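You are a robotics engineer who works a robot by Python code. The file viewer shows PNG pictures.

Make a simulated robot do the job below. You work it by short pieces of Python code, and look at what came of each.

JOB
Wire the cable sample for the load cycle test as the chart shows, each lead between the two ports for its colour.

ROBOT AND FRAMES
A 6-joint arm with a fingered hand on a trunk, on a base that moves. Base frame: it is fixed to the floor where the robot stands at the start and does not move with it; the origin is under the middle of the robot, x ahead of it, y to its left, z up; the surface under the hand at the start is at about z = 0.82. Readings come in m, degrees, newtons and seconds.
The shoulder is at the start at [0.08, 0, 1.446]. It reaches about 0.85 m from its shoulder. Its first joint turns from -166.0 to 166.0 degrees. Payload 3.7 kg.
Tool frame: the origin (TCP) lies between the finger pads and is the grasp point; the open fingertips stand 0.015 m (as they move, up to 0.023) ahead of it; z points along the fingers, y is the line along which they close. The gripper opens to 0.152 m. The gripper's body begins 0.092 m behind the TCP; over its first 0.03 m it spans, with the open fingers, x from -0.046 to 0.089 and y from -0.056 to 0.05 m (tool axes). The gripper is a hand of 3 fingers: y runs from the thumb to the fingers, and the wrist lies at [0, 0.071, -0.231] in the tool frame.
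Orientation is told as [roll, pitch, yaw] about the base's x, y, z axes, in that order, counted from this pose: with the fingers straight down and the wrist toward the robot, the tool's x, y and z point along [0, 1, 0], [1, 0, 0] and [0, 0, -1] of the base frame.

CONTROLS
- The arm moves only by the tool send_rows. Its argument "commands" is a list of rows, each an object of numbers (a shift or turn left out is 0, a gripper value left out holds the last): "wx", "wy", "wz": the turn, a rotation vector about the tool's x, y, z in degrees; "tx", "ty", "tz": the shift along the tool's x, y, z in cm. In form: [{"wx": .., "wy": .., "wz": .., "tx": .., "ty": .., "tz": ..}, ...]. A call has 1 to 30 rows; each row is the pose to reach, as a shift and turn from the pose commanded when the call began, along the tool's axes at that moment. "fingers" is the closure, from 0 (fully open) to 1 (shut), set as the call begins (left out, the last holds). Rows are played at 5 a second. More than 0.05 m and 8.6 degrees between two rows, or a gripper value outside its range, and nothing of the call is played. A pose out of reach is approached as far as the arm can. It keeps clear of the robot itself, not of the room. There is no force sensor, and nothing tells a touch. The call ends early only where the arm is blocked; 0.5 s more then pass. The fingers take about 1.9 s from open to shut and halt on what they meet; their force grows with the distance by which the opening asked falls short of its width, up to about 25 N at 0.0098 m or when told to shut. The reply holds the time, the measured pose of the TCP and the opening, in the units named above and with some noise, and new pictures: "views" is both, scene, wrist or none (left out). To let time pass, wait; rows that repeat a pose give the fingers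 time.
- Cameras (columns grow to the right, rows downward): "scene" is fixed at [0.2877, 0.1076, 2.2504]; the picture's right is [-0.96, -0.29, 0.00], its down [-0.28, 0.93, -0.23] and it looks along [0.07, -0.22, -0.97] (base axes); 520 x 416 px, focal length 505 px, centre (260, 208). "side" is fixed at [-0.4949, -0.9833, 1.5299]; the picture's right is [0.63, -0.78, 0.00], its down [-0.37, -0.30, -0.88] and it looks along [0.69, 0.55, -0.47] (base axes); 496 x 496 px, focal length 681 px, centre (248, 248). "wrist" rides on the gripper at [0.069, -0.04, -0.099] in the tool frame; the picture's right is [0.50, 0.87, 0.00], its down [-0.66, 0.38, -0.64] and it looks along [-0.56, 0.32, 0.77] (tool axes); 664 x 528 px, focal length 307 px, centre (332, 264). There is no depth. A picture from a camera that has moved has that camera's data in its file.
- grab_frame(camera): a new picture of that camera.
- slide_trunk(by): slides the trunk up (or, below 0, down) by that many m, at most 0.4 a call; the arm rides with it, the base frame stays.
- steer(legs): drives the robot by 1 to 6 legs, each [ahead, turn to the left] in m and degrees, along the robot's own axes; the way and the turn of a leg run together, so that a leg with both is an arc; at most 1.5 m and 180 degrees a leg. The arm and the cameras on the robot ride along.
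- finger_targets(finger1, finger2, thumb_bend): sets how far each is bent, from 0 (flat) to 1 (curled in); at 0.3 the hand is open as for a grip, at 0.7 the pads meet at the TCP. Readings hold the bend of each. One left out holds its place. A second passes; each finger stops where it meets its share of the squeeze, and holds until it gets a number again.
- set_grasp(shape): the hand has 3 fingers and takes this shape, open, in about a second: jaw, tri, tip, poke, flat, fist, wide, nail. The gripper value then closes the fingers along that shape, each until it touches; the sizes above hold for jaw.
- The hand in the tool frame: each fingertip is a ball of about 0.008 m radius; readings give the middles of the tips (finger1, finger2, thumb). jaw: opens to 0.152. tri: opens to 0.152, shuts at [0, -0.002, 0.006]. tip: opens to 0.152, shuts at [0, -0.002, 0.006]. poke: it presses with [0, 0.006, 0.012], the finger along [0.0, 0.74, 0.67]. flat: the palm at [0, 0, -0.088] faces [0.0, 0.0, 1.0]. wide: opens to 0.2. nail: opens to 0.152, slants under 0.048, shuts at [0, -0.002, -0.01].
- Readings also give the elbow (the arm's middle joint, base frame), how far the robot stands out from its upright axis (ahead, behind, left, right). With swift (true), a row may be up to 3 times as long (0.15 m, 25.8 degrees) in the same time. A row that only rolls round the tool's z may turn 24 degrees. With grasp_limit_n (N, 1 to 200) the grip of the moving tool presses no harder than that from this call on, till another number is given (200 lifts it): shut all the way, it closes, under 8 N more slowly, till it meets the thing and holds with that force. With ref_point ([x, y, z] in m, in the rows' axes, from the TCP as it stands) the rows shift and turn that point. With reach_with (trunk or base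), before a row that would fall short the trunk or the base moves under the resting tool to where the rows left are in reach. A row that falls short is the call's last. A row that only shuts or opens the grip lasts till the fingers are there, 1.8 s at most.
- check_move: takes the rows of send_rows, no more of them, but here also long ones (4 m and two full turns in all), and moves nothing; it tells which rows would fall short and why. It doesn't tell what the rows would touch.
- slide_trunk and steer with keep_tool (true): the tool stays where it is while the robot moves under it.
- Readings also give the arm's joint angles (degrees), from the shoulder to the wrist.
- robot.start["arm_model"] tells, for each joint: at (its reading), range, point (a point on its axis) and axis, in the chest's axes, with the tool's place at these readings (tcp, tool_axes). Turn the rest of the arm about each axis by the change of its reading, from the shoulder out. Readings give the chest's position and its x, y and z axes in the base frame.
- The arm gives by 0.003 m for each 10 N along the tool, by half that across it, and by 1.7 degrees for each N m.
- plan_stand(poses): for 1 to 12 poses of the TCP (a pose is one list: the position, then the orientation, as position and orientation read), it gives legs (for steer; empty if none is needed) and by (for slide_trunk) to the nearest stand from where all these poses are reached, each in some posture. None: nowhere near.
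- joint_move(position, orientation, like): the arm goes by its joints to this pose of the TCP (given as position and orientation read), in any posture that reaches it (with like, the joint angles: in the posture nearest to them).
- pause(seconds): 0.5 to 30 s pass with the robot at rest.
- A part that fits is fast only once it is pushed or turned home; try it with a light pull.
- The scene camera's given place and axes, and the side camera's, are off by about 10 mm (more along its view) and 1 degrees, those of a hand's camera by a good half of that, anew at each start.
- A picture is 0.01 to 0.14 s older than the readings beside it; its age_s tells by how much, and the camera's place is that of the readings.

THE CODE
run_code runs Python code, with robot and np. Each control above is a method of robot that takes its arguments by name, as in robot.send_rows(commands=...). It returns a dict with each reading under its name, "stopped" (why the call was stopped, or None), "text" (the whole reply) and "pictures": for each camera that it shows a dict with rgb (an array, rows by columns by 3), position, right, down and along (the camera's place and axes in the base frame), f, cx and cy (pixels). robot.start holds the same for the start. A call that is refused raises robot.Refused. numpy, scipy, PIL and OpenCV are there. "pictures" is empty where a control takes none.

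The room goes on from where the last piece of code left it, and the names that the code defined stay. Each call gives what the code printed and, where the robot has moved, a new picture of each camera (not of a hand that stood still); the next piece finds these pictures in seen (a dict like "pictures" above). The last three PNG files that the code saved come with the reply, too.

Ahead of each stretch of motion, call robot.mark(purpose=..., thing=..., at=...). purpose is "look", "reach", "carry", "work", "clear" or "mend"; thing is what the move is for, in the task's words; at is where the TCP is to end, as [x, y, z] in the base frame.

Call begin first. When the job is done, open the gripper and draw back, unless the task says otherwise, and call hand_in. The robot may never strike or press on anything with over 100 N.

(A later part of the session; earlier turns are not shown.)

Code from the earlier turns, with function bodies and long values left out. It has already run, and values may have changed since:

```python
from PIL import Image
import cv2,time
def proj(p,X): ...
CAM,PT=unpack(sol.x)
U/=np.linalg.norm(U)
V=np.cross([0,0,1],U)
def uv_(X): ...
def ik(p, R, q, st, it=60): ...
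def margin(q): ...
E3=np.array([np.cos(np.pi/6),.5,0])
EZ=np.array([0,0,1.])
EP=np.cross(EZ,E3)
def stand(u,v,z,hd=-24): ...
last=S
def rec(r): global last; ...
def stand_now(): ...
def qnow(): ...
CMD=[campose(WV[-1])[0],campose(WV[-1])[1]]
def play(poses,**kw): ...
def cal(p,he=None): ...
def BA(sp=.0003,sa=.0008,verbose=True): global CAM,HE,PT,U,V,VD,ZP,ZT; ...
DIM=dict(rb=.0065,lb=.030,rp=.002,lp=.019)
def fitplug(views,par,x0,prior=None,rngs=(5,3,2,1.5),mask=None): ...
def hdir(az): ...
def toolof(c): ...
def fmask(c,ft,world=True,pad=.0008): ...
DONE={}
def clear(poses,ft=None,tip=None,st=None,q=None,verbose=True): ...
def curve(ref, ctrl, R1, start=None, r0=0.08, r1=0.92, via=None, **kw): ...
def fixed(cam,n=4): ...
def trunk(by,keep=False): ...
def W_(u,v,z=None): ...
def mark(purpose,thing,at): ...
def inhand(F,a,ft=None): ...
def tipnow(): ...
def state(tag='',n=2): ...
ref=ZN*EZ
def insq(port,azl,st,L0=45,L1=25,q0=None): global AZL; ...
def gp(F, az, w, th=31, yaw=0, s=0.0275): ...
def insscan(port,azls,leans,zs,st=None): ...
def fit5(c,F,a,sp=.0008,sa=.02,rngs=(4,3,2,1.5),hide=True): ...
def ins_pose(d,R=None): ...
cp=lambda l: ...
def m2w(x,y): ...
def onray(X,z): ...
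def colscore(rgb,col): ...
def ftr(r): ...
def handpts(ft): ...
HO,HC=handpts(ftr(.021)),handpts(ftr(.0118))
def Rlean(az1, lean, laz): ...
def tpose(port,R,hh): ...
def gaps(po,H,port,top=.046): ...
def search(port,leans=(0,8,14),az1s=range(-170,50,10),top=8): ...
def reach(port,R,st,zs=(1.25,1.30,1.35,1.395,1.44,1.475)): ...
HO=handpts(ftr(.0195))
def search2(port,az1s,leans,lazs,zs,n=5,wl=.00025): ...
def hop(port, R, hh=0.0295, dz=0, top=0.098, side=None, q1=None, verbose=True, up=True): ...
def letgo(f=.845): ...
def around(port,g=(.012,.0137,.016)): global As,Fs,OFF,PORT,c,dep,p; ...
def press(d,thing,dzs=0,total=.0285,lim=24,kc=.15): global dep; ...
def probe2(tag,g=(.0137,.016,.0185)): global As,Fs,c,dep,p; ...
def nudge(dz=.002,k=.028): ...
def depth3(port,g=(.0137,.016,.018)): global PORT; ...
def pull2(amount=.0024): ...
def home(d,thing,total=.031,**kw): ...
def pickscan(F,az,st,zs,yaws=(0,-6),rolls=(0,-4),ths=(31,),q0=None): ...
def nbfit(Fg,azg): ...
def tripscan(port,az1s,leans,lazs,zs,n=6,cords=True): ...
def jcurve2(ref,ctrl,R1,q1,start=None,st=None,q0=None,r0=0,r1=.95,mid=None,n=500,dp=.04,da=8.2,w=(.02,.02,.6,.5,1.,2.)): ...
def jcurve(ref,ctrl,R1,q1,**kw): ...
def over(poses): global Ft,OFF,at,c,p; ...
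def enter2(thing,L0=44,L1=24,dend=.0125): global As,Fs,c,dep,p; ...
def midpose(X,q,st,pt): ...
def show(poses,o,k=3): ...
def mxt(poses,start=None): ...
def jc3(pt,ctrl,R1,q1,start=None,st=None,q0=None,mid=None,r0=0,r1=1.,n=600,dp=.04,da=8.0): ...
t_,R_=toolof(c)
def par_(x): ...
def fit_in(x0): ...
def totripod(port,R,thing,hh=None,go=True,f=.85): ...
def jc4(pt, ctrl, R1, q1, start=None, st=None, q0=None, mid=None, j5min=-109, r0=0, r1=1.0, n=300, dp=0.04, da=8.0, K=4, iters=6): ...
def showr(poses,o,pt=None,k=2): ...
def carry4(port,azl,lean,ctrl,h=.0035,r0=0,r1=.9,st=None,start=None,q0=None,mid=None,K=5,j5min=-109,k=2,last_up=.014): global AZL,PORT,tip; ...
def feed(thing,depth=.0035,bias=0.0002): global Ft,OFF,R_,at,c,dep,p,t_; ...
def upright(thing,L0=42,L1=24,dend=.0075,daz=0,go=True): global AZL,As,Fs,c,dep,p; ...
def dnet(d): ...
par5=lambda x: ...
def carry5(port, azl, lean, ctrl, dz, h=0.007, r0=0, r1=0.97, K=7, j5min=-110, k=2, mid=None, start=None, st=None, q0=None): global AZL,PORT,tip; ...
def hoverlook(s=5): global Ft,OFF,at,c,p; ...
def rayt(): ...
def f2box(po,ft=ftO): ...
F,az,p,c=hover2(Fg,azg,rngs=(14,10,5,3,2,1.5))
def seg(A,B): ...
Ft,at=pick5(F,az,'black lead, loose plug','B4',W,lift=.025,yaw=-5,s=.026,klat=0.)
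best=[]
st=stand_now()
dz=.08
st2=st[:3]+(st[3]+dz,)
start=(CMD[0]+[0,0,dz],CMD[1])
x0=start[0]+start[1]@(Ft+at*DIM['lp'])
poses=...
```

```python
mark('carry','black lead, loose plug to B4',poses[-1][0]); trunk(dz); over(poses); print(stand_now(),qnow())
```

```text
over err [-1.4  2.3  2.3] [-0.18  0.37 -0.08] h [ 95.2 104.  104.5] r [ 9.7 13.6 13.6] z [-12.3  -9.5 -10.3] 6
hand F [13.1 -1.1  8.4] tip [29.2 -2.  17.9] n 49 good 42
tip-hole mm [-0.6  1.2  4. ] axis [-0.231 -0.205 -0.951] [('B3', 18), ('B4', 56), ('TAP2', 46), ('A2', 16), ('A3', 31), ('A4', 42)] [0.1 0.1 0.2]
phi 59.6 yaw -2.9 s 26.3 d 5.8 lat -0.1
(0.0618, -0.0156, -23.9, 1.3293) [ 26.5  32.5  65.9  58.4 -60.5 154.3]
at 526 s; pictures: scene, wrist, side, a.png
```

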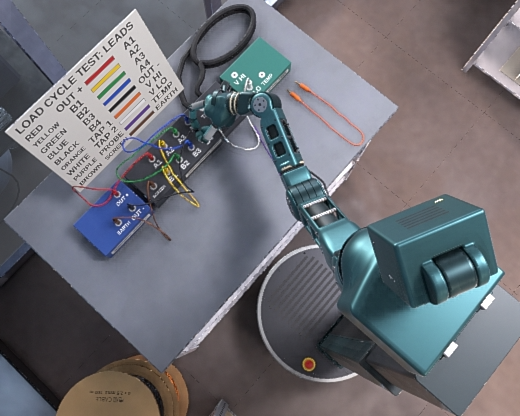

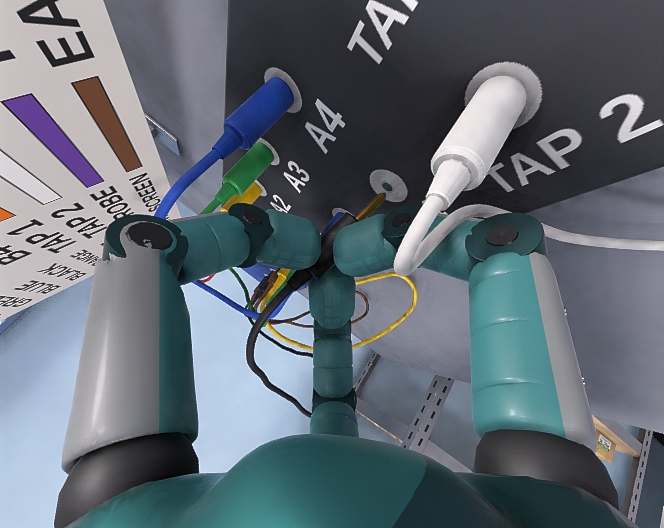

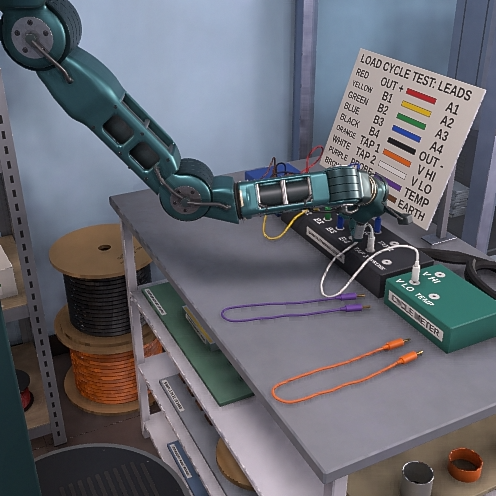

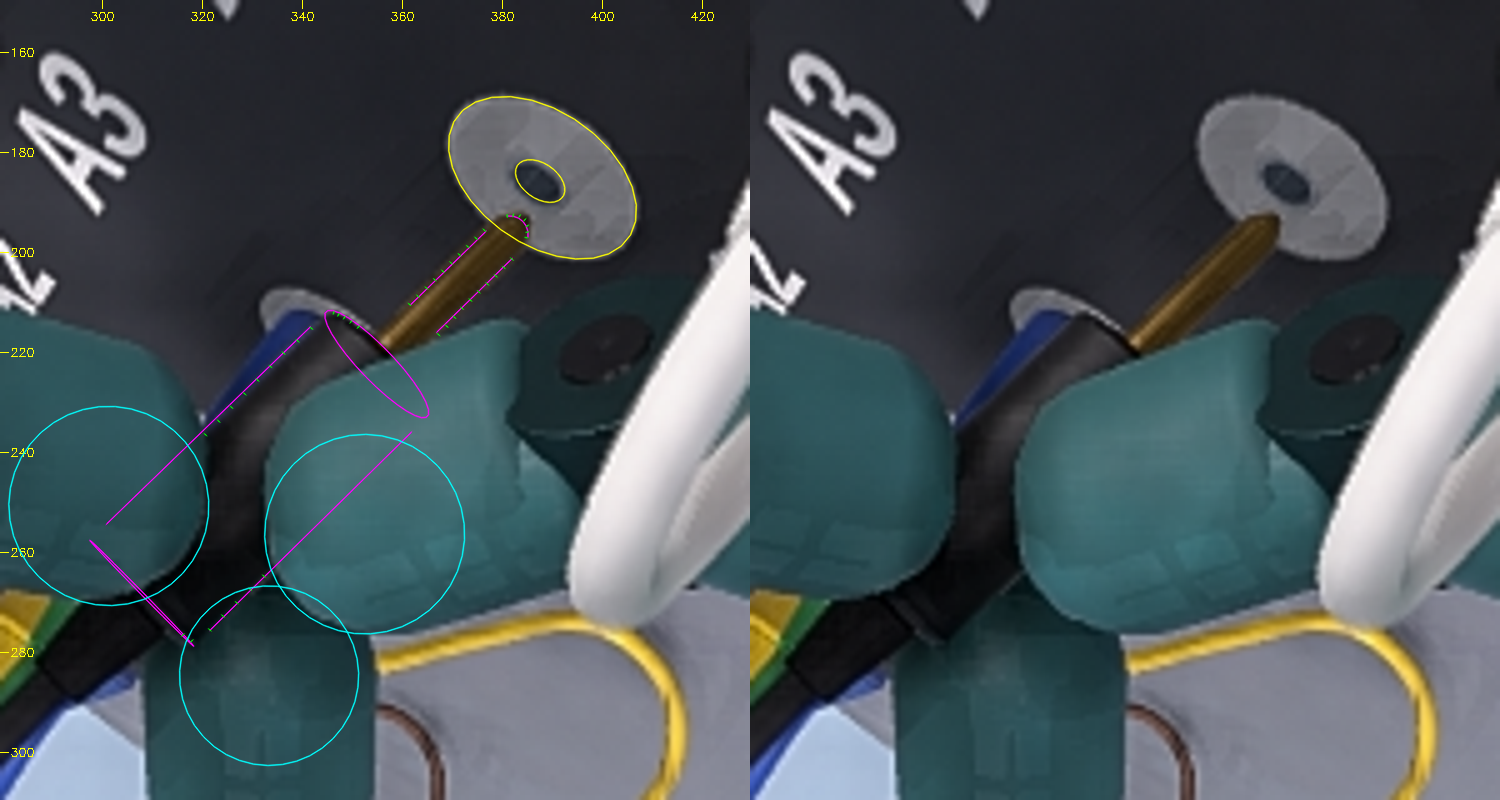

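```python
Ft=Ft-rayt()*.0003
feed('black lead, plug into B4')
```

```text
fed err [-1.3  2.   2.4] [-0.27  0.36 -0.06] h [87.6 96.4 96.1] r [ 9.7 13.6 14.3] z [-12.3  -9.5  -9.1] 6
expected tip [-0.3 -0.8 -3.4]
depth 4.0 axis [-0.255 -0.317 -0.913] off [ 0.4 -0. ] 28
phi 65.1 yaw -6.9 s 25.5 d 8.9 lat 3.1 slid -0.5
at 527 s; pictures: scene, wrist, side, a.png
```

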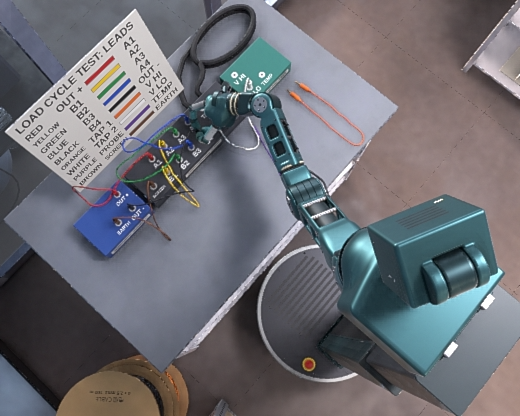

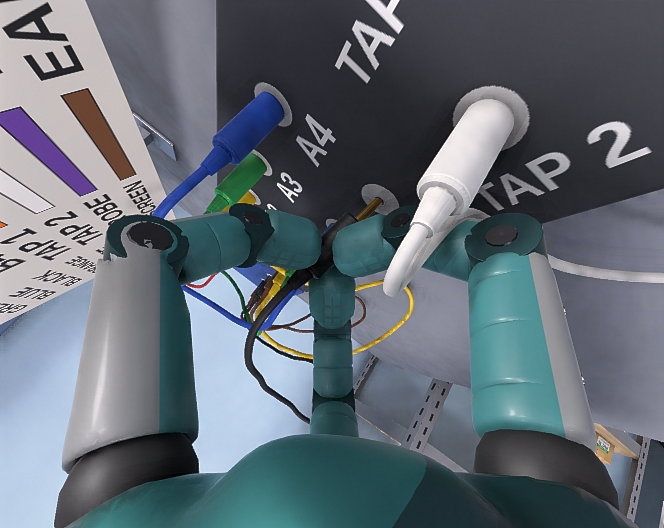

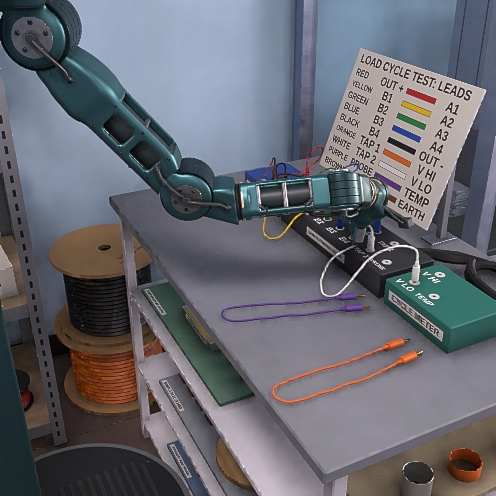

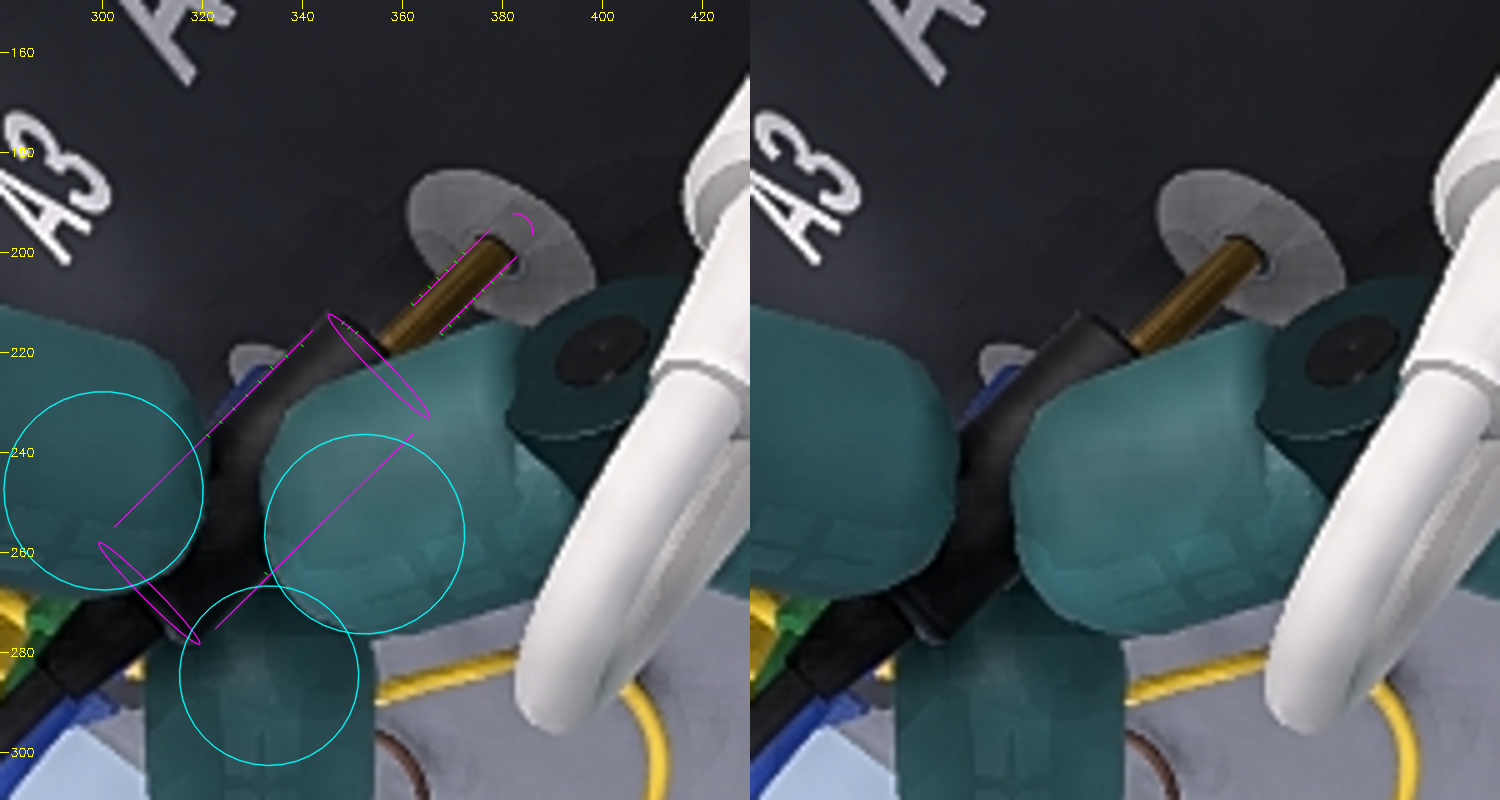

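```python
def fit_in(x0,sa=.025):
    fm=fmask(c,last['fingertips'],pad=.0003); x0=np.array(x0,float)
    x,s,E=fitplug([c],par_,x0,prior=lambda x:(x-x0)/[.002,sa,sa,.0002,.0002],mask=lambda P,uv: P[2]<ZP+.0008 or fm(P,uv),rngs=(4,3,2,1.5))
    F_,a_=par_(x); print('depth %.1f'%(x[0]*1000),'axis',a_.round(3),'off',(x[3:]*1000).round(1),len(E[0])); return R_.T@(F_-t_),R_.T@a_,x[0],E
Ft,at,dep,E=fit_in([.0033,-.243,-.22,0,0],sa=.006); print(inhand(Ft,at))
upright('black lead, plug into B4',daz=5,go=False)
```

```text
depth 3.0 axis [-0.231 -0.21  -0.95 ] off [0.3 0. ] 34
phi 59.7 yaw -3.0 s 25.3 d 5.1 lat 0.5
rows 6 ik err 0.0 margin 16.3 at 5 maxdq 4.7 | [('f1', 'plug TAP2', 8, 5), ('f1', 'box', 10, 0), ('f3', 'plug A4', 13, 0), ('f2', 'plug B3', 21, 0), ('f3', 'box', 28, 5), ('f2', 'box', 28, 5), ('palm', 'plug TAP2', 29, 0)]
(8, 'f1', 'TAP2', 5) (np.float64(4.25), np.float64(0.005)) [152. 152. 153. 154. 155. 156.]
at 527 s; pictures: none, as the robot has not moved
```

```python
upright('black lead, plug into B4',daz=5)
for R in (Rlean(-130,5,140),Rlean(-130,4,150)):
    try: totripod('B4',R,'',go=False)
    except AssertionError: print('no')
```

```text
rows 6 ik err 0.0 margin 16.3 at 5 maxdq 4.7 | [('f1', 'plug TAP2', 8, 5), ('f1', 'box', 10, 0), ('f3', 'plug A4', 13, 0), ('f2', 'plug B3', 21, 0), ('f3', 'box', 28, 5), ('f2', 'box', 28, 5), ('palm', 'plug TAP2', 29, 0)]
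(8, 'f1', 'TAP2', 5) (np.float64(4.25), np.float64(0.005)) [152. 152. 153. 154. 155. 156.]
in err [-0.7  1.9  3.3] [ 0.07 -0.05 -0.32] h [90.9 95.  94.6] r [ 9.7 15.4 14.3] z [-12.3  -9.   -9.1] 7
DEPTH 6.7 front,rear [(6.4, 9), (6.7, 6)] | phi 24.3 yaw -0.8 s 27.2 d 3.8 lat -0.1
tilt [-0.5  0.3]
margin 16.9 j3 68.0 plugs [(7, 'TAP2'), (7, 'TAP2'), (6, 'TAP2'), (5, 'TAP2'), (7, 'TAP2'), (8, 'TAP2')] chart 83 own [2.2 2.5 3.1 3.7 4.9 5.5]
margin 16.9 j3 68.0 plugs [(7, 'TAP2'), (7, 'TAP2'), (6, 'TAP2'), (5, 'TAP2'), (6, 'TAP2'), (7, 'TAP2')] chart 82 own [2.2 2.5 3.1 3.8 5.  5.5]
at 529 s; pictures: scene, wrist, side, a.png
```

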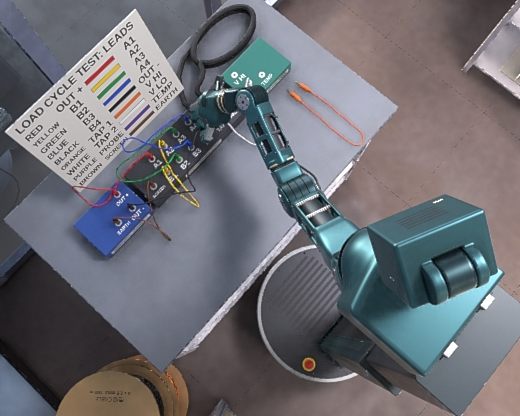

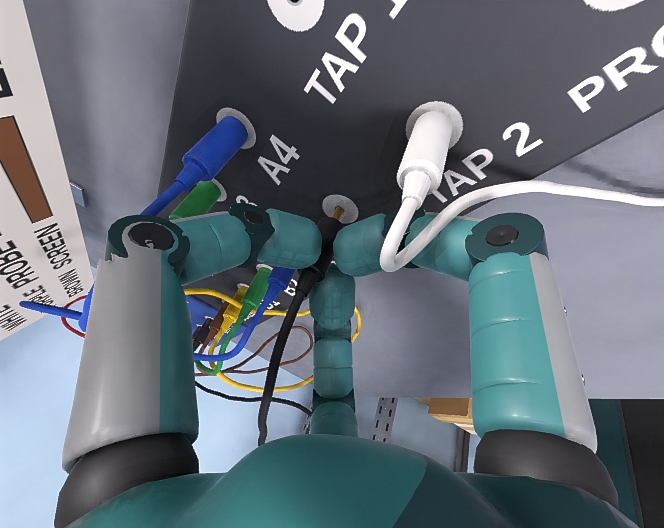

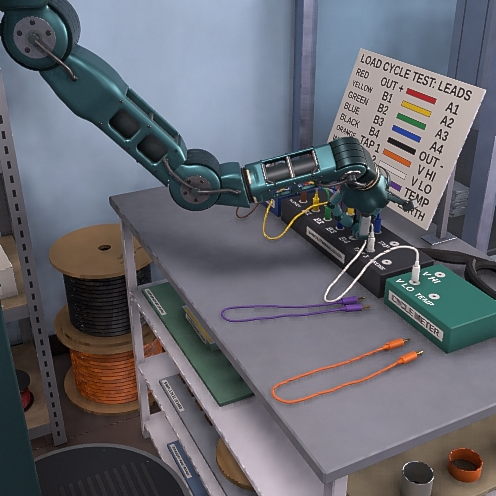

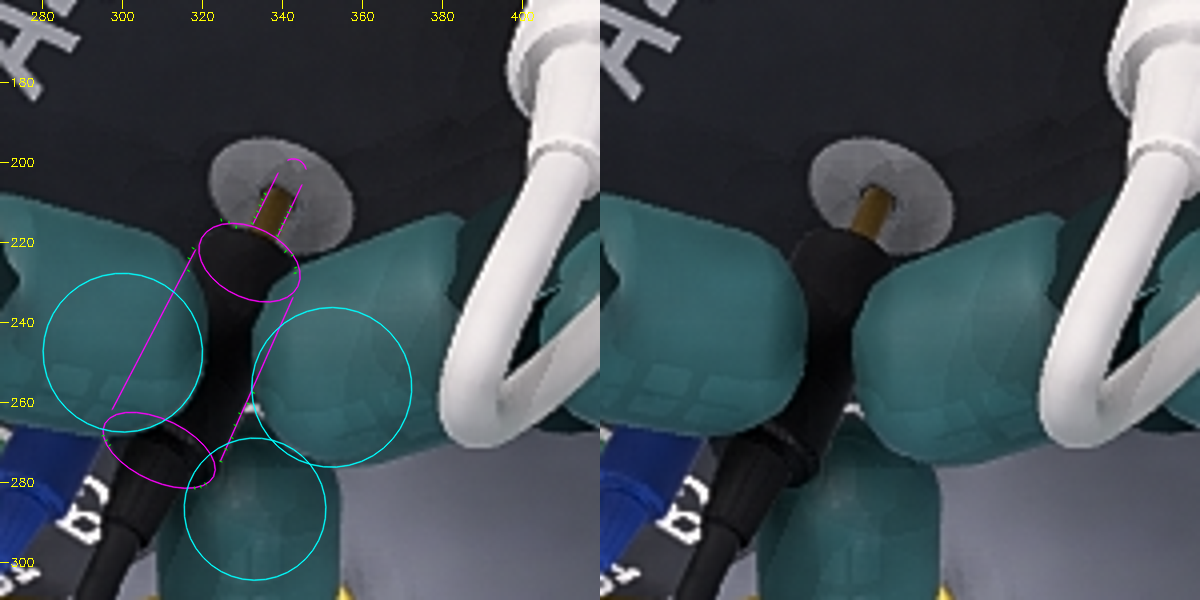

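```python
d=totripod('B4',Rlean(-130.5,4.5,145),'black lead, plug in B4',f=.853); print(dnet(d))
```

```text
margin 16.9 j3 68.0 plugs [(7, 'TAP2'), (7, 'TAP2'), (6, 'TAP2'), (6, 'TAP2'), (7, 'A4'), (7, 'A4')] chart 82 own [2.2 2.5 3.1 3.8 5.  5.5]
around err [-1.3  1.4  2.5] [ 0.1  -0.09 -0.37] h [93.8 91.7 94.5] r [19.3 20.8 19.3] z [-11.3 -10.3 -10.4] 8
depth 8.2 tilt [ 1.3 -9.9] n 52 shift [-0.6  7.6] s 26.5 [('B2', 30), ('B3', 19), ('B4', 45), ('TAP2', 46), ('PROBE', 33), ('A3', 26), ('A4', 41), ('TAP1', 33)]
[0.0001 0.0028 0.    ]
at 531 s; pictures: scene, wrist, side, a.png
```

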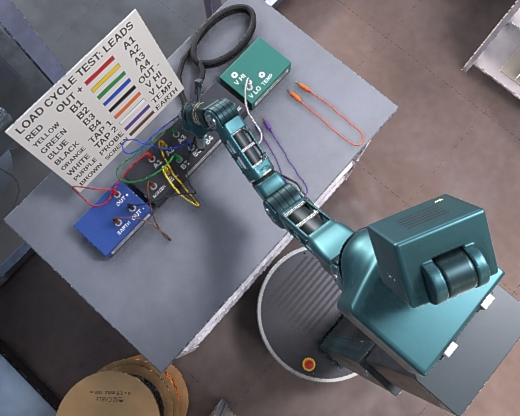

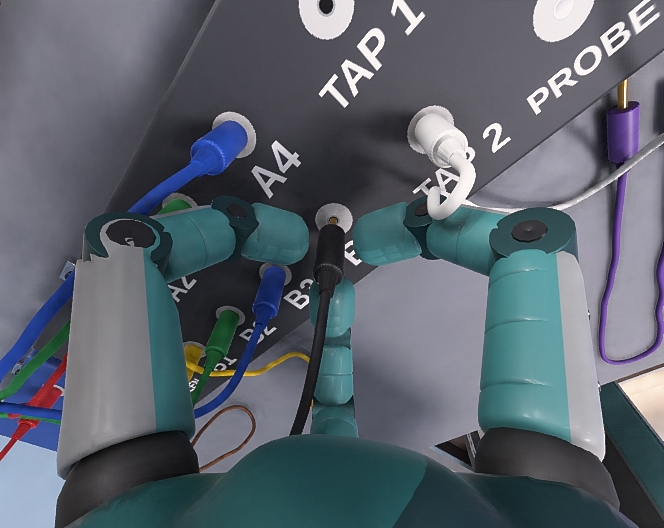

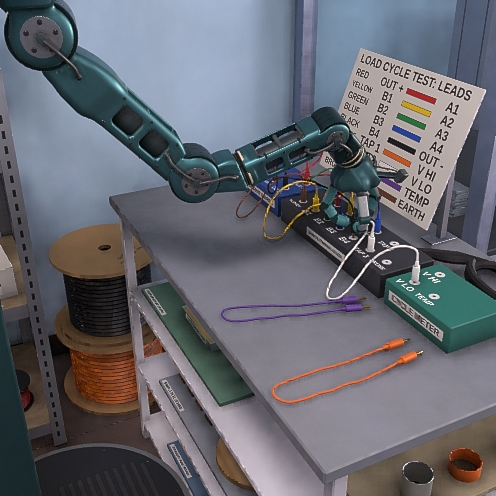

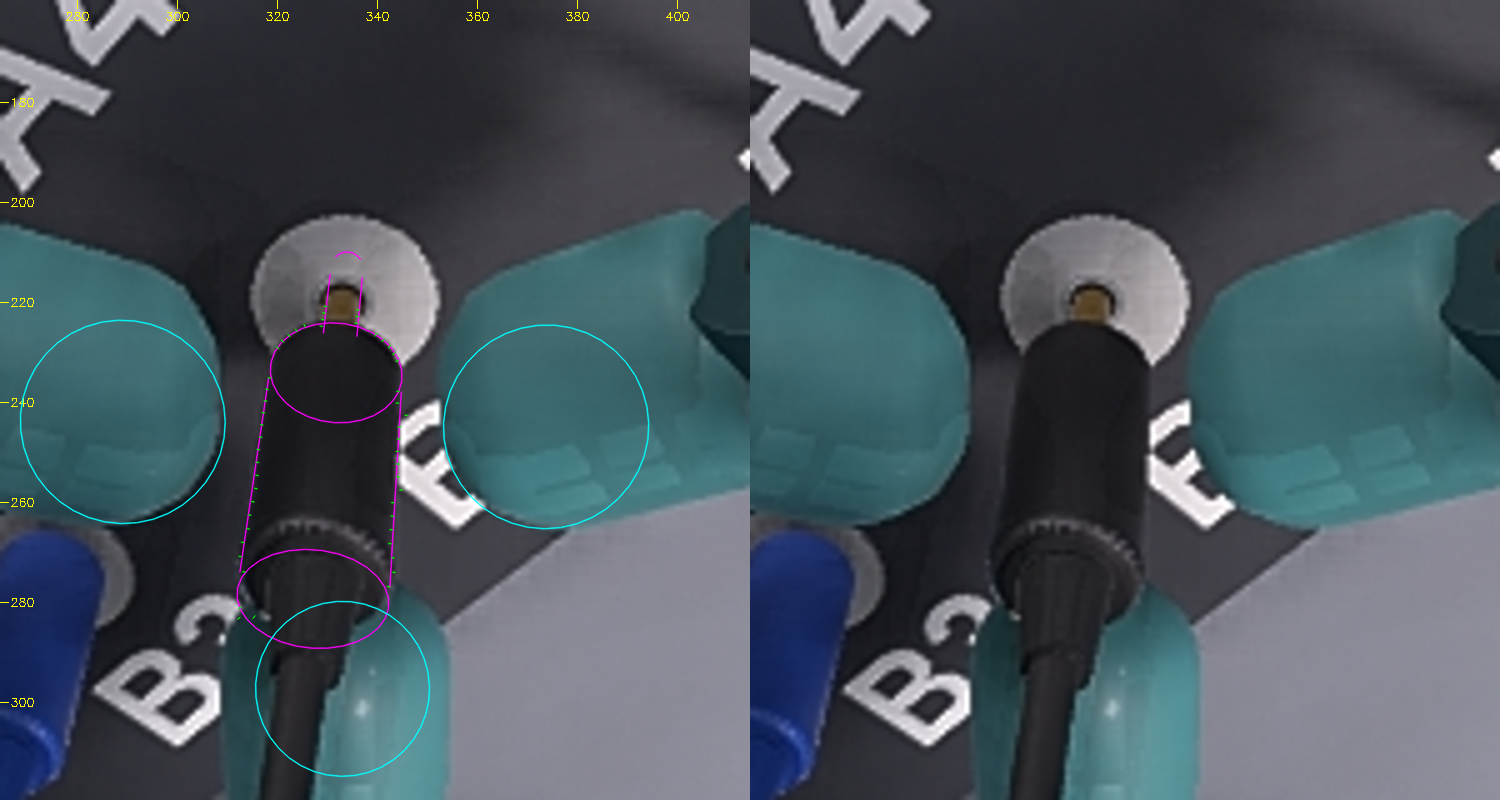

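```python
t_,R_=toolof(c); d0=(PT['B4']-(t_+R_@ref))*[1,1,0]; print(d0*1000); dep=.006
ok=home(d0+[0,.0006,0],'black lead, plug in B4',total=.031); print(ok)
```

```text
[ 0.0751  0.5376 -0.    ]
press hand z 888.6 lag [ 0.6 -1.6 10.6] depth 17.3 tilt [-0.2  0.7] s [21.4 20.7 23.2] dist [11.3 14.5 10.8] 13
hand sank 14.4
pull hand z 890.0 lag [ 0.  -0.4 -1.9] depth 16.9 tilt [-0.2  3.1] s [22.2 19.6 23.7] dist [10.4 15.9 10.4] 14
hand rose 1.4
free hand z 891.1 lag [1.3 0.5 1. ] depth 17.9 tilt [-1.6 -0.1] s [23.6 22.4 26.7] dist [20.6 21.2 21. ] 47
('B4', 17.9, [(17.7, 8), (18.5, 6)])
True
at 537 s; pictures: scene, wrist, side, a.png
```

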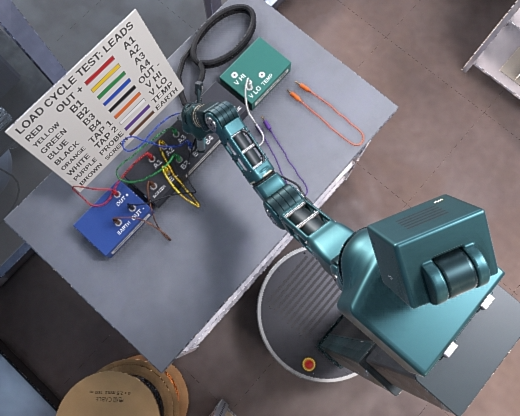

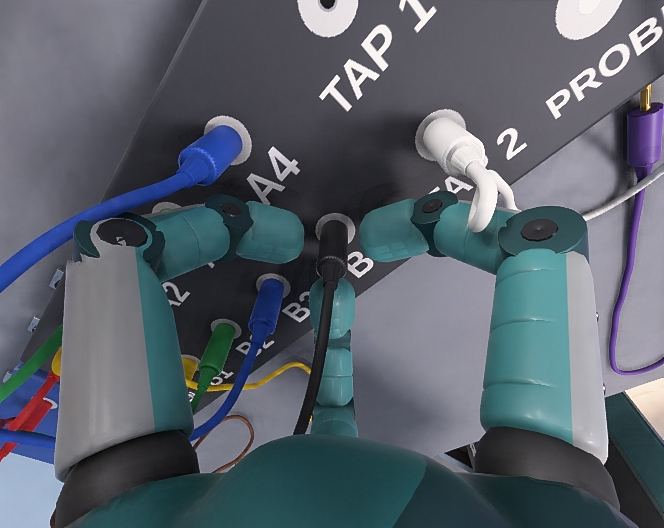

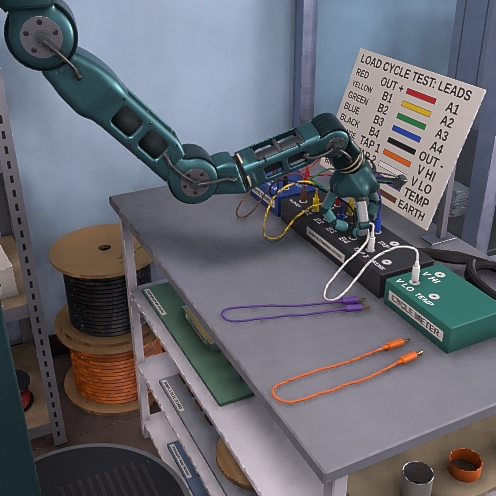

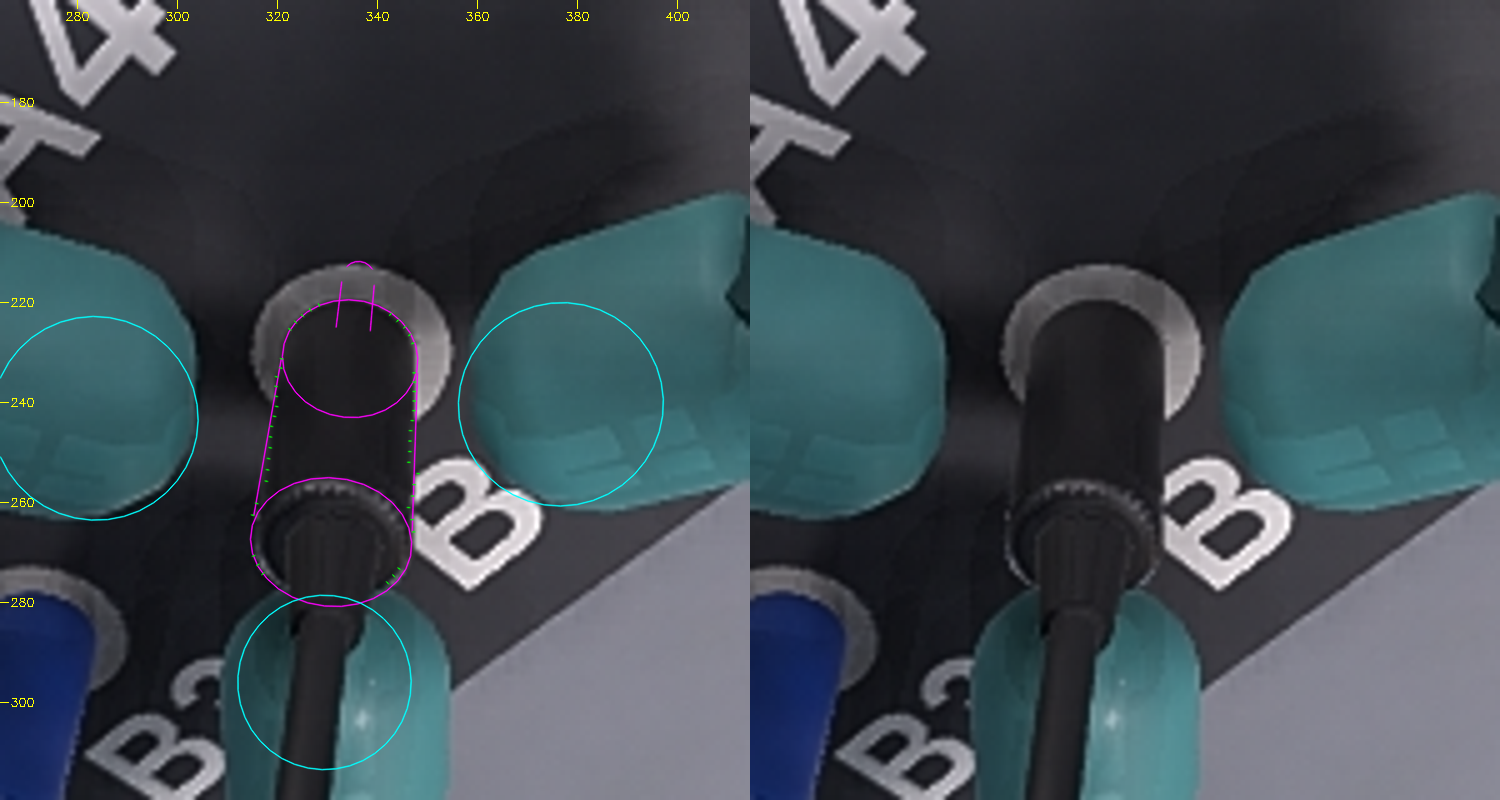

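```python
DONE['B4']='black'
Ftn=np.array([.0105,-.001,.008]); Ft=E3*Ftn[0]+EP*Ftn[1]+EZ*Ftn[2]; a_=np.array([.0155,-.001,.0105]); a_/=np.linalg.norm(a_); at=E3*a_[0]+EP*a_[1]+EZ*a_[2]
ftC=np.array([[.0108,.0062,-.0115],[-.0125,.0072,-.01],[0,-.0145,-.0102]]); keep=last['fingertips']; last['fingertips']=ftC.tolist(); print(inhand(Ft,at))
ZS=(1.22,1.26,1.30,1.34,1.38,1.42,1.46)
def insok(port,st):
    out=[]
    for z in ZS:
        ok=[]
        for a in range(-105,-166,-5):
            o=insq(port,a,st[:3]+(z,),L0=42,L1=26)
            if o[:,6].max()<.1 and o[:3,2].min()>=30 and o[:3,7].min()>2: ok.append(-a)
        out.append('%d-%d'%(ok[0],ok[-1]) if ok else '-')
    return out
def pickok(F,az,st):
    out=[]
    for z in ZS:
        q,e=ik(*gp(F,az,(10,0,0)),np.array([0,30,55,10,-105,-az-10.]),st[:3]+(z,)); out.append('%d/%d'%(q[2],q[4]+115) if e<1e-4 and q[2]>5 else '-')
    return out
print(ZS)
for u,hd in ((.066,-55),(.18,-45),(.24,-45),(.24,-24),(.30,-24)):
    s_=stand(u,-.64,1.3,hd); print('stand',u,hd)
    for port in ('TAP1','PROBE','VHI','TEMP'): print('  ',port,insok(port,s_))
    for nm,(uu,vv,a) in dict(p1=(.277,-.082,-43),p2=(.314,-.092,-43),o1=(.436,-.095,-22),o2=(.477,-.095,-22)).items(): print('  ',nm,pickok(W_(uu,vv,ZT),a,s_))
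last['fingertips']=keep
```

```text
phi 55.9 yaw -3.1 s 24.9 d 5.0 lat 0.4
(1.22, 1.26, 1.3, 1.34, 1.38, 1.42, 1.46)
stand 0.066 -55
   TAP1 ['135-135', '135-140', '145-145', '-', '-', '-', '-']
   PROBE ['125-140', '130-140', '135-145', '140-150', '150-155', '160-160', '-']
   VHI ['155-155', '-', '-', '-', '-', '-', '-']
   TEMP ['155-155', '155-160', '160-160', '-', '-', '-', '-']
   p1 ['96/0', '91/6', '85/12', '77/19', '68/26', '56/34', '38/45']
   p2 ['93/-1', '88/4', '82/10', '74/17', '65/24', '52/33', '30/45']
   o1 ['52/-4', '43/2', '26/14', '-', '-', '-', '-']
   o2 ['27/5', '-', '-', '-', '-', '-', '-']
stand 0.18 -45
   TAP1 ['120-125', '125-130', '130-135', '135-135', '-', '-', '-']
   PROBE ['110-125', '110-130', '115-135', '125-140', '130-140', '140-145', '150-150']
   VHI ['135-140', '140-145', '145-145', '-', '-', '-', '-']
   TEMP ['130-145', '135-145', '140-150', '145-155', '155-155', '-', '-']
   p1 ['107/3', '102/9', '96/16', '89/23', '80/30', '70/38', '57/46']
   p2 ['107/0', '102/6', '96/13', '88/20', '80/27', '70/35', '56/43']
   o1 ['81/-12', '76/-6', '69/0', '60/7', '47/16', '23/31', '-']
   o2 ['72/-10', '66/-4', '58/2', '47/10', '27/23', '-', '-']
stand 0.24 -45
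   TAP1 ['115-120', '120-125', '125-130', '130-130', '-', '-', '-']
   PROBE ['105-120', '105-125', '110-130', '115-130', '125-135', '135-140', '145-145']
   VHI ['130-135', '130-135', '140-140', '145-145', '-', '-', '-']
   TEMP ['120-135', '125-140', '130-145', '135-145', '145-150', '150-155', '-']
   p1 ['109/6', '104/13', '98/20', '91/27', '83/34', '73/42', '60/51']
   p2 ['110/3', '105/10', '99/17', '92/24', '84/31', '74/39', '62/47']
   o1 ['92/-12', '86/-6', '80/0', '72/6', '62/14', '49/23', '22/38']
   o2 ['85/-12', '79/-6', '73/0', '64/6', '53/15', '35/26', '-']
stand 0.24 -24
   TAP1 ['115-125', '120-125', '125-130', '130-135', '-', '-', '-']
   PROBE ['105-125', '105-125', '110-130', '120-135', '125-140', '135-145', '145-145']
   VHI ['130-135', '135-140', '140-145', '145-145', '-', '-', '-']
   TEMP ['125-140', '125-145', '130-145', '140-150', '145-155', '155-160', '-']
   p1 ['110/4', '105/11', '99/18', '92/25', '83/32', '73/39', '61/48']
   p2 ['110/1', '105/8', '99/14', '92/21', '84/29', '74/36', '61/44']
   o1 ['88/-13', '83/-7', '76/-1', '68/5', '58/13', '43/23', '-']
   o2 ['81/-12', '75/-6', '68/0', '59/7', '46/16', '19/32', '-']
stand 0.3 -24
   TAP1 ['110-120', '115-120', '120-125', '125-130', '-', '-', '-']
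   PROBE ['105-115', '105-120', '105-125', '110-130', '120-135', '130-135', '140-140']
   VHI ['125-130', '125-135', '130-135', '140-140', '145-145', '-', '-']
   TEMP ['115-130', '115-135', '120-140', '130-145', '135-145', '145-150', '155-155']
   p1 ['111/8', '106/15', '100/22', '93/29', '84/36', '75/44', '62/53']
   p2 ['113/4', '108/11', '102/18', '95/26', '86/33', '77/41', '65/49']
   o1 ['97/-12', '92/-6', '86/0', '78/6', '69/13', '57/22', '40/32']
   o2 ['91/-13', '86/-7', '80/-1', '72/5', '62/13', '48/22', '21/38']
at 537 s; pictures: none, as the robot has not moved
```

```python
sd=fixed('side',3); sc=fixed('scene',3); st=stand_now(); ims=[]
for k_,box,s_ in ((sc,(150,150,420,416),3),(sd,(80,250,400,496),3)):
    im=cv2.resize(np.clip(k_['rgb'],0,255).astype(np.uint8)[box[1]:box[3],box[0]:box[2]],None,fx=s_,fy=s_,interpolation=cv2.INTER_CUBIC)
    def dr(P,col):
        q=((proj(k_,np.array(P))-box[:2])*s_).astype(np.int32); cv2.polylines(im,[q.reshape(-1,1,2)],False,col,1)
    for z,col in ((.0,(255,0,0)),(.2,(255,255,0)),(.3,(0,255,0))):
        dr([np.r_[st[:2],z]+hdir(a)*.268 for a in range(0,361,6)],col); dr([W_(u,-.362,z) for u in np.linspace(-.41,.62,20)],col)
    for u in (-.41,.62): dr([W_(u,-.362,z) for z in (0,.82)],(0,255,255))
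    ims.append(im)
h_=max(i.shape[0] for i in ims); Image.fromarray(np.hstack([np.pad(i,((0,h_-i.shape[0]),(0,0),(0,0))) for i in ims])).save('a.png')
sN=stand(.28,-.648,1.33,-36)
for az1 in (-60,-70,-80,-90,-100,-120): print(az1,reach('VLO',Rlean(az1,0,0),sN,(1.26,1.30,1.33,1.36,1.39,1.42)))
```

```text
-60 [6, -99, -99, -99, -99, -99]
-70 [9, 14, 0, -99, -99, -99]
-80 [13, 17, 18, -3, -99, -99]
-90 [16, 21, 25, 17, -99, -99]
-100 [19, 24, 28, 25, 12, -99]
-120 [18, 20, 22, 24, 26, 12]
at 537 s; pictures: a.png
```

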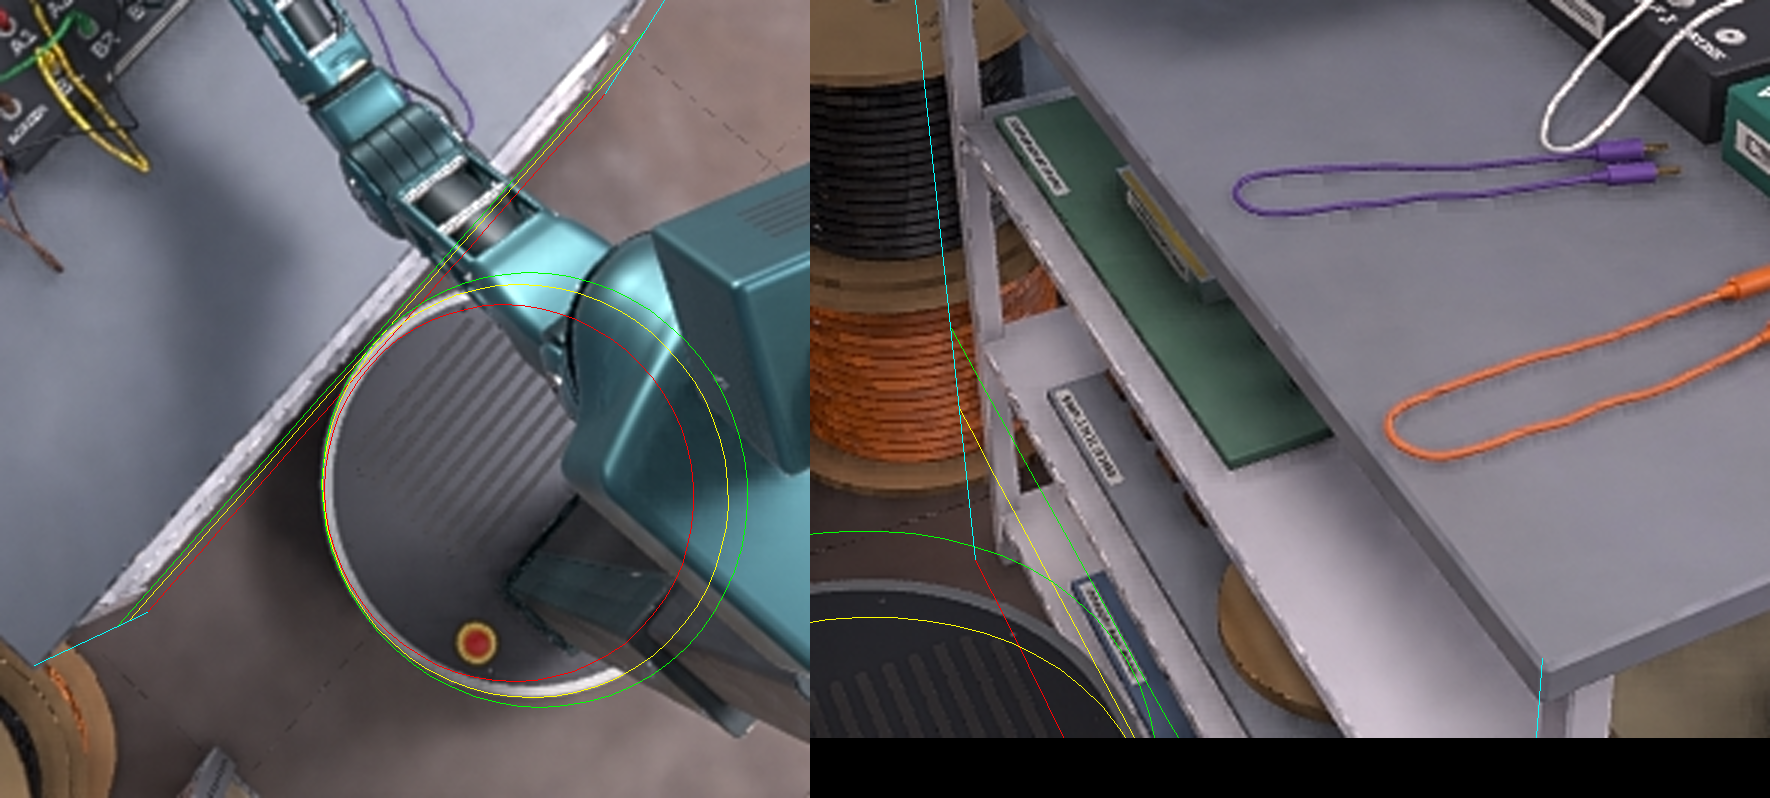

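```python
st=stand_now(); OFF=np.array([0,.0015,.002]); Rk=Rlean(-97,0,0)
A=np.array(st[:2]); B=np.array(sN[:2]); hd1=np.degrees(np.arctan2(*(B-A)[::-1])); Ld=np.linalg.norm(B-A); print('heading',hd1,'way',Ld,uv_(np.r_[A,0]))
path=[(A[0],A[1],h_,st[3]) for h_ in np.linspace(st[2],hd1,8)]+[tuple(A+(B-A)*t)+(hd1,st[3]) for t in np.linspace(0,1,5)[1:]]+[(B[0],B[1],h_,st[3]) for h_ in np.linspace(hd1,-36,7)[1:]]
for (u,v) in ((.22,-.06),(.24,-.09),(.26,-.10),(.22,-.12)):
    Xk=W_(u,v,.99); pk=(Xk-Rk@ref,Rk); q=qnow(); Q=[]
    for s_ in path:
        q,e=ik(*pk,q,s_); Q.append(np.r_[q,margin(q),e*1e3])
    Q=np.array(Q); print((u,v),'margin',Q[:,6].min().round(1),'err',Q[:,7].max().round(2),'j3',Q[:,2].min().round(),'j5',Q[:,4].min().round(),'j1',Q[:,0].min().round(),Q[:,0].max().round())
```

```text
heading -117.64641576969694 way 0.21415334018590484 [ 0.0662 -0.6351]
(0.22, -0.06) margin 10.7 err 0.01 j3 57.0 j5 -104.0 j1 -103.0 25.0
(0.24, -0.09) margin 6.4 err 0.0 j3 70.0 j5 -109.0 j1 -101.0 29.0
(0.26, -0.1) margin 5.1 err 0.0 j3 71.0 j5 -110.0 j1 -99.0 31.0
(0.22, -0.12) margin 2.7 err 0.02 j3 81.0 j5 -112.0 j1 -104.0 28.0
at 537 s; pictures: none, as the robot has not moved
```

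```python
t0=CMD[0]+CMD[1]@ref; Xk=W_(.235,-.065,.992)-OFF
poses=curve(ref,[t0+[0,0,.04],t0+[0,0,.082]-V*.006+U*.004,W_(.19,-.035,.992)-OFF,Xk],Rk,r0=.42,r1=1,dp=.03,da=7.8); o,b=clear(poses); print(mxt(poses)); showr(poses,o,k=1)
assert o[:,7].min()>3
mark('clear','black lead, plug in B4',poses[-1][0]); play(poses)
p,c=state('wait',2); before=(toolof(c),CMD[0].copy(),CMD[1].copy(),last['position'],last['orientation'])
mark('reach','white lead, plug in V LO',PT['VLO']+[0,0,.02])
r=rec(robot.steer(legs=[[0,hd1-st[2]],[Ld,0],[0,-36-hd1]],keep_tool=True)); print(r['text']); print(before[3:])
```

```text
rows 8 ik err 0.0 margin 10.1 at 7 maxdq 7.4 | [('f3', 'plug A4', 4, 0), ('f1', 'plug TAP2', 5, 0), ('f2', 'plug B4', 5, 0), ('f1', 'plug B4', 8, 0), ('f3', 'plug B4', 8, 0), ('f2', 'plug B3', 18, 0), ('f2', 'box', 24, 0)]
(np.float64(7.9), np.float64(0.03))
[0.151 0.001] 0.913 [ 12.  35.  76.  17. -70. 154.] tilt 4.0
[ 0.153 -0.001] 0.942 [ 12.  36.  80.  17. -75. 155.] tilt 4.0
[ 0.16  -0.008] 0.967 [ 14.  37.  84.  18. -81. 155.] tilt 4.0
[ 0.168 -0.015] 0.977 [ 16.  38.  84.  24. -86. 147.] tilt 3.0
[ 0.181 -0.026] 0.984 [ 18.  40.  83.  29. -91. 140.] tilt 2.0
[ 0.201 -0.04 ] 0.988 [ 22.  41.  82.  34. -97. 133.] tilt 1.0
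[ 0.225 -0.057] 0.99 [  25.   42.   81.   38. -103.  126.] tilt 0.0
[ 0.236 -0.064] 0.99 [  27.   42.   80.   40. -105.  123.] tilt 0.0
wait err [-0.3  1.6  3.4] [-0.08  0.1  -0.03] h [172.5 172.2 173. ] r [20.9 20.7 20.1] z [ -9.9  -9.6 -10.5] 6
time: 552.9
position: [0.5069, -0.4101, 0.9821]
orientation: [0.1, -0.3, -157.9]
grip_width: 0.0246
shape: nail
bend: [0.7, 0.69, 0.56]
fingertips: [[0.0183, 0.0101, -0.0099], [-0.0184, 0.0095, -0.0096], [-0.0004, -0.0201, -0.0105]]
joint angles: [-54.1, 46.4, 0.0, 72.2, 35.1, -96.7, 127.6]
elbow: [0.2569, -0.2701, 1.1172]
trunk travel left (down, up): [-0.689, 0.151]
robot x, y, heading: [0.0634, -0.015, -95.4]
stands out: [0.441, 0.268, 0.577, 0.304]
chest position: [0.0631, -0.0134, 1.3293]
chest axes: [[-0.0961, -0.9954, 0.0], [0.9954, -0.0961, -0.0002], [0.0002, 0.0, 1.0]]
stopped in leg 1: the robot was blocked (the scanner: something stands in the base's way); the commanded pose is now the measured one
([0.5141, -0.4022, 0.9823], [0.0, -0.2, -157.0])
at 553 s; pictures: scene, wrist, side
```

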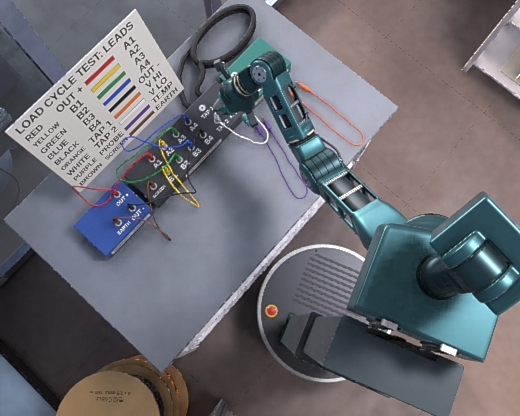

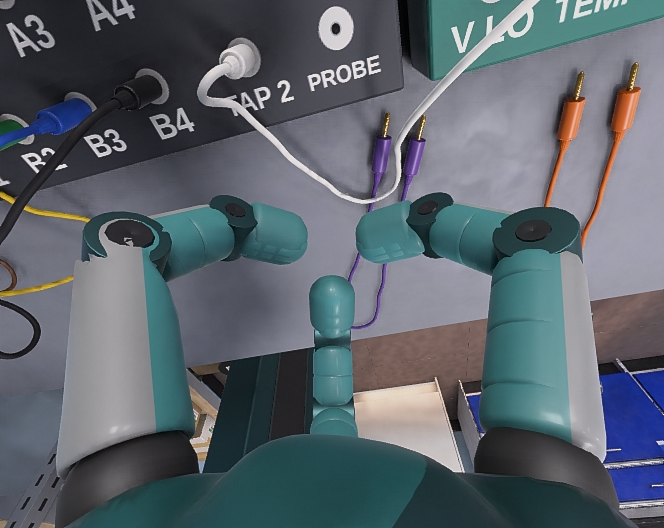

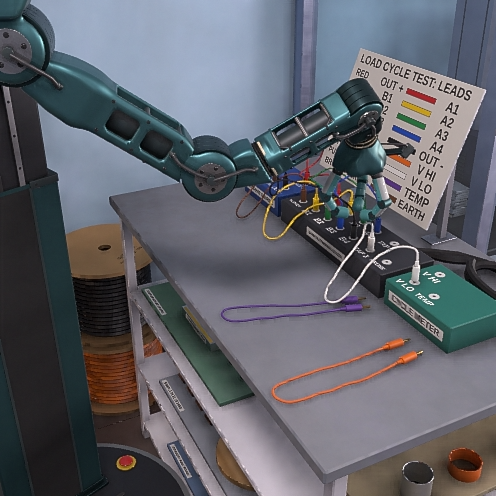

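```python
sc=fixed('scene',3); st=stand_now(); print(uv_(np.r_[st[:2],0]),st)
crop_=cv2.resize(np.clip(sc['rgb'],0,255).astype(np.uint8)[200:416,200:480],None,fx=4,fy=4,interpolation=cv2.INTER_CUBIC); Image.fromarray(crop_).save('a.png')
def drive(st,legs,n=5):
    x,y,h_,z=st; out=[st]
    for d_,a in legs:
        for i in range(n*4):
            hm=np.radians(h_+a/(n*8)); x+=d_/(n*4)*np.cos(hm); y+=d_/(n*4)*np.sin(hm); h_+=a/(n*4)
            if i%4==3: out.append((x,y,h_,z))
    return out
legs=[[-.105,0],[0,-114.5-st[2]],[.275,0],[.055,78.5]]; path=drive(st,legs)
print([tuple(uv_(np.r_[s_[:2],0]).round(3))+(round(s_[2]),) for s_ in path[::5]])
p,c=state('stopped',2); pk=toolof(c); q=qnow(); Q=[]
for s_ in path:
    q,e=ik(*pk,q,s_); Q.append(np.r_[q,margin(q),e*1e3])
Q=np.array(Q); print('margin',Q[:,6].min().round(1),'err',Q[:,7].max().round(2),'j3',Q[:,2].min().round(),'j5',Q[:,4].min().round(),'j1',Q[:,0].min().round(),Q[:,0].max().round())
print((toolof(cal(p))[0]-toolof(c)[0])*1000)
```

```text
[ 0.065  -0.6339] (0.0634, -0.015, -95.4, 1.3293)
[(np.float64(0.065), np.float64(-0.634), -95), (np.float64(-0.034), np.float64(-0.668), -95), (np.float64(-0.034), np.float64(-0.668), -114), (np.float64(0.241), np.float64(-0.669), -114), (np.float64(0.28), np.float64(-0.637), -36)]
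stopped err [-6.1 -4.8  2.7] [-0.24  0.25 -0.92] h [171.9 171.5 172.3] r [20.9 20.7 20.1] z [ -9.9  -9.6 -10.5] 5
margin 15.3 err 8.83 j3 19.0 j5 -100.0 j1 -93.0 -12.0
[ 0.5959 -0.6808 -1.0224]
at 553 s; pictures: a.png
```

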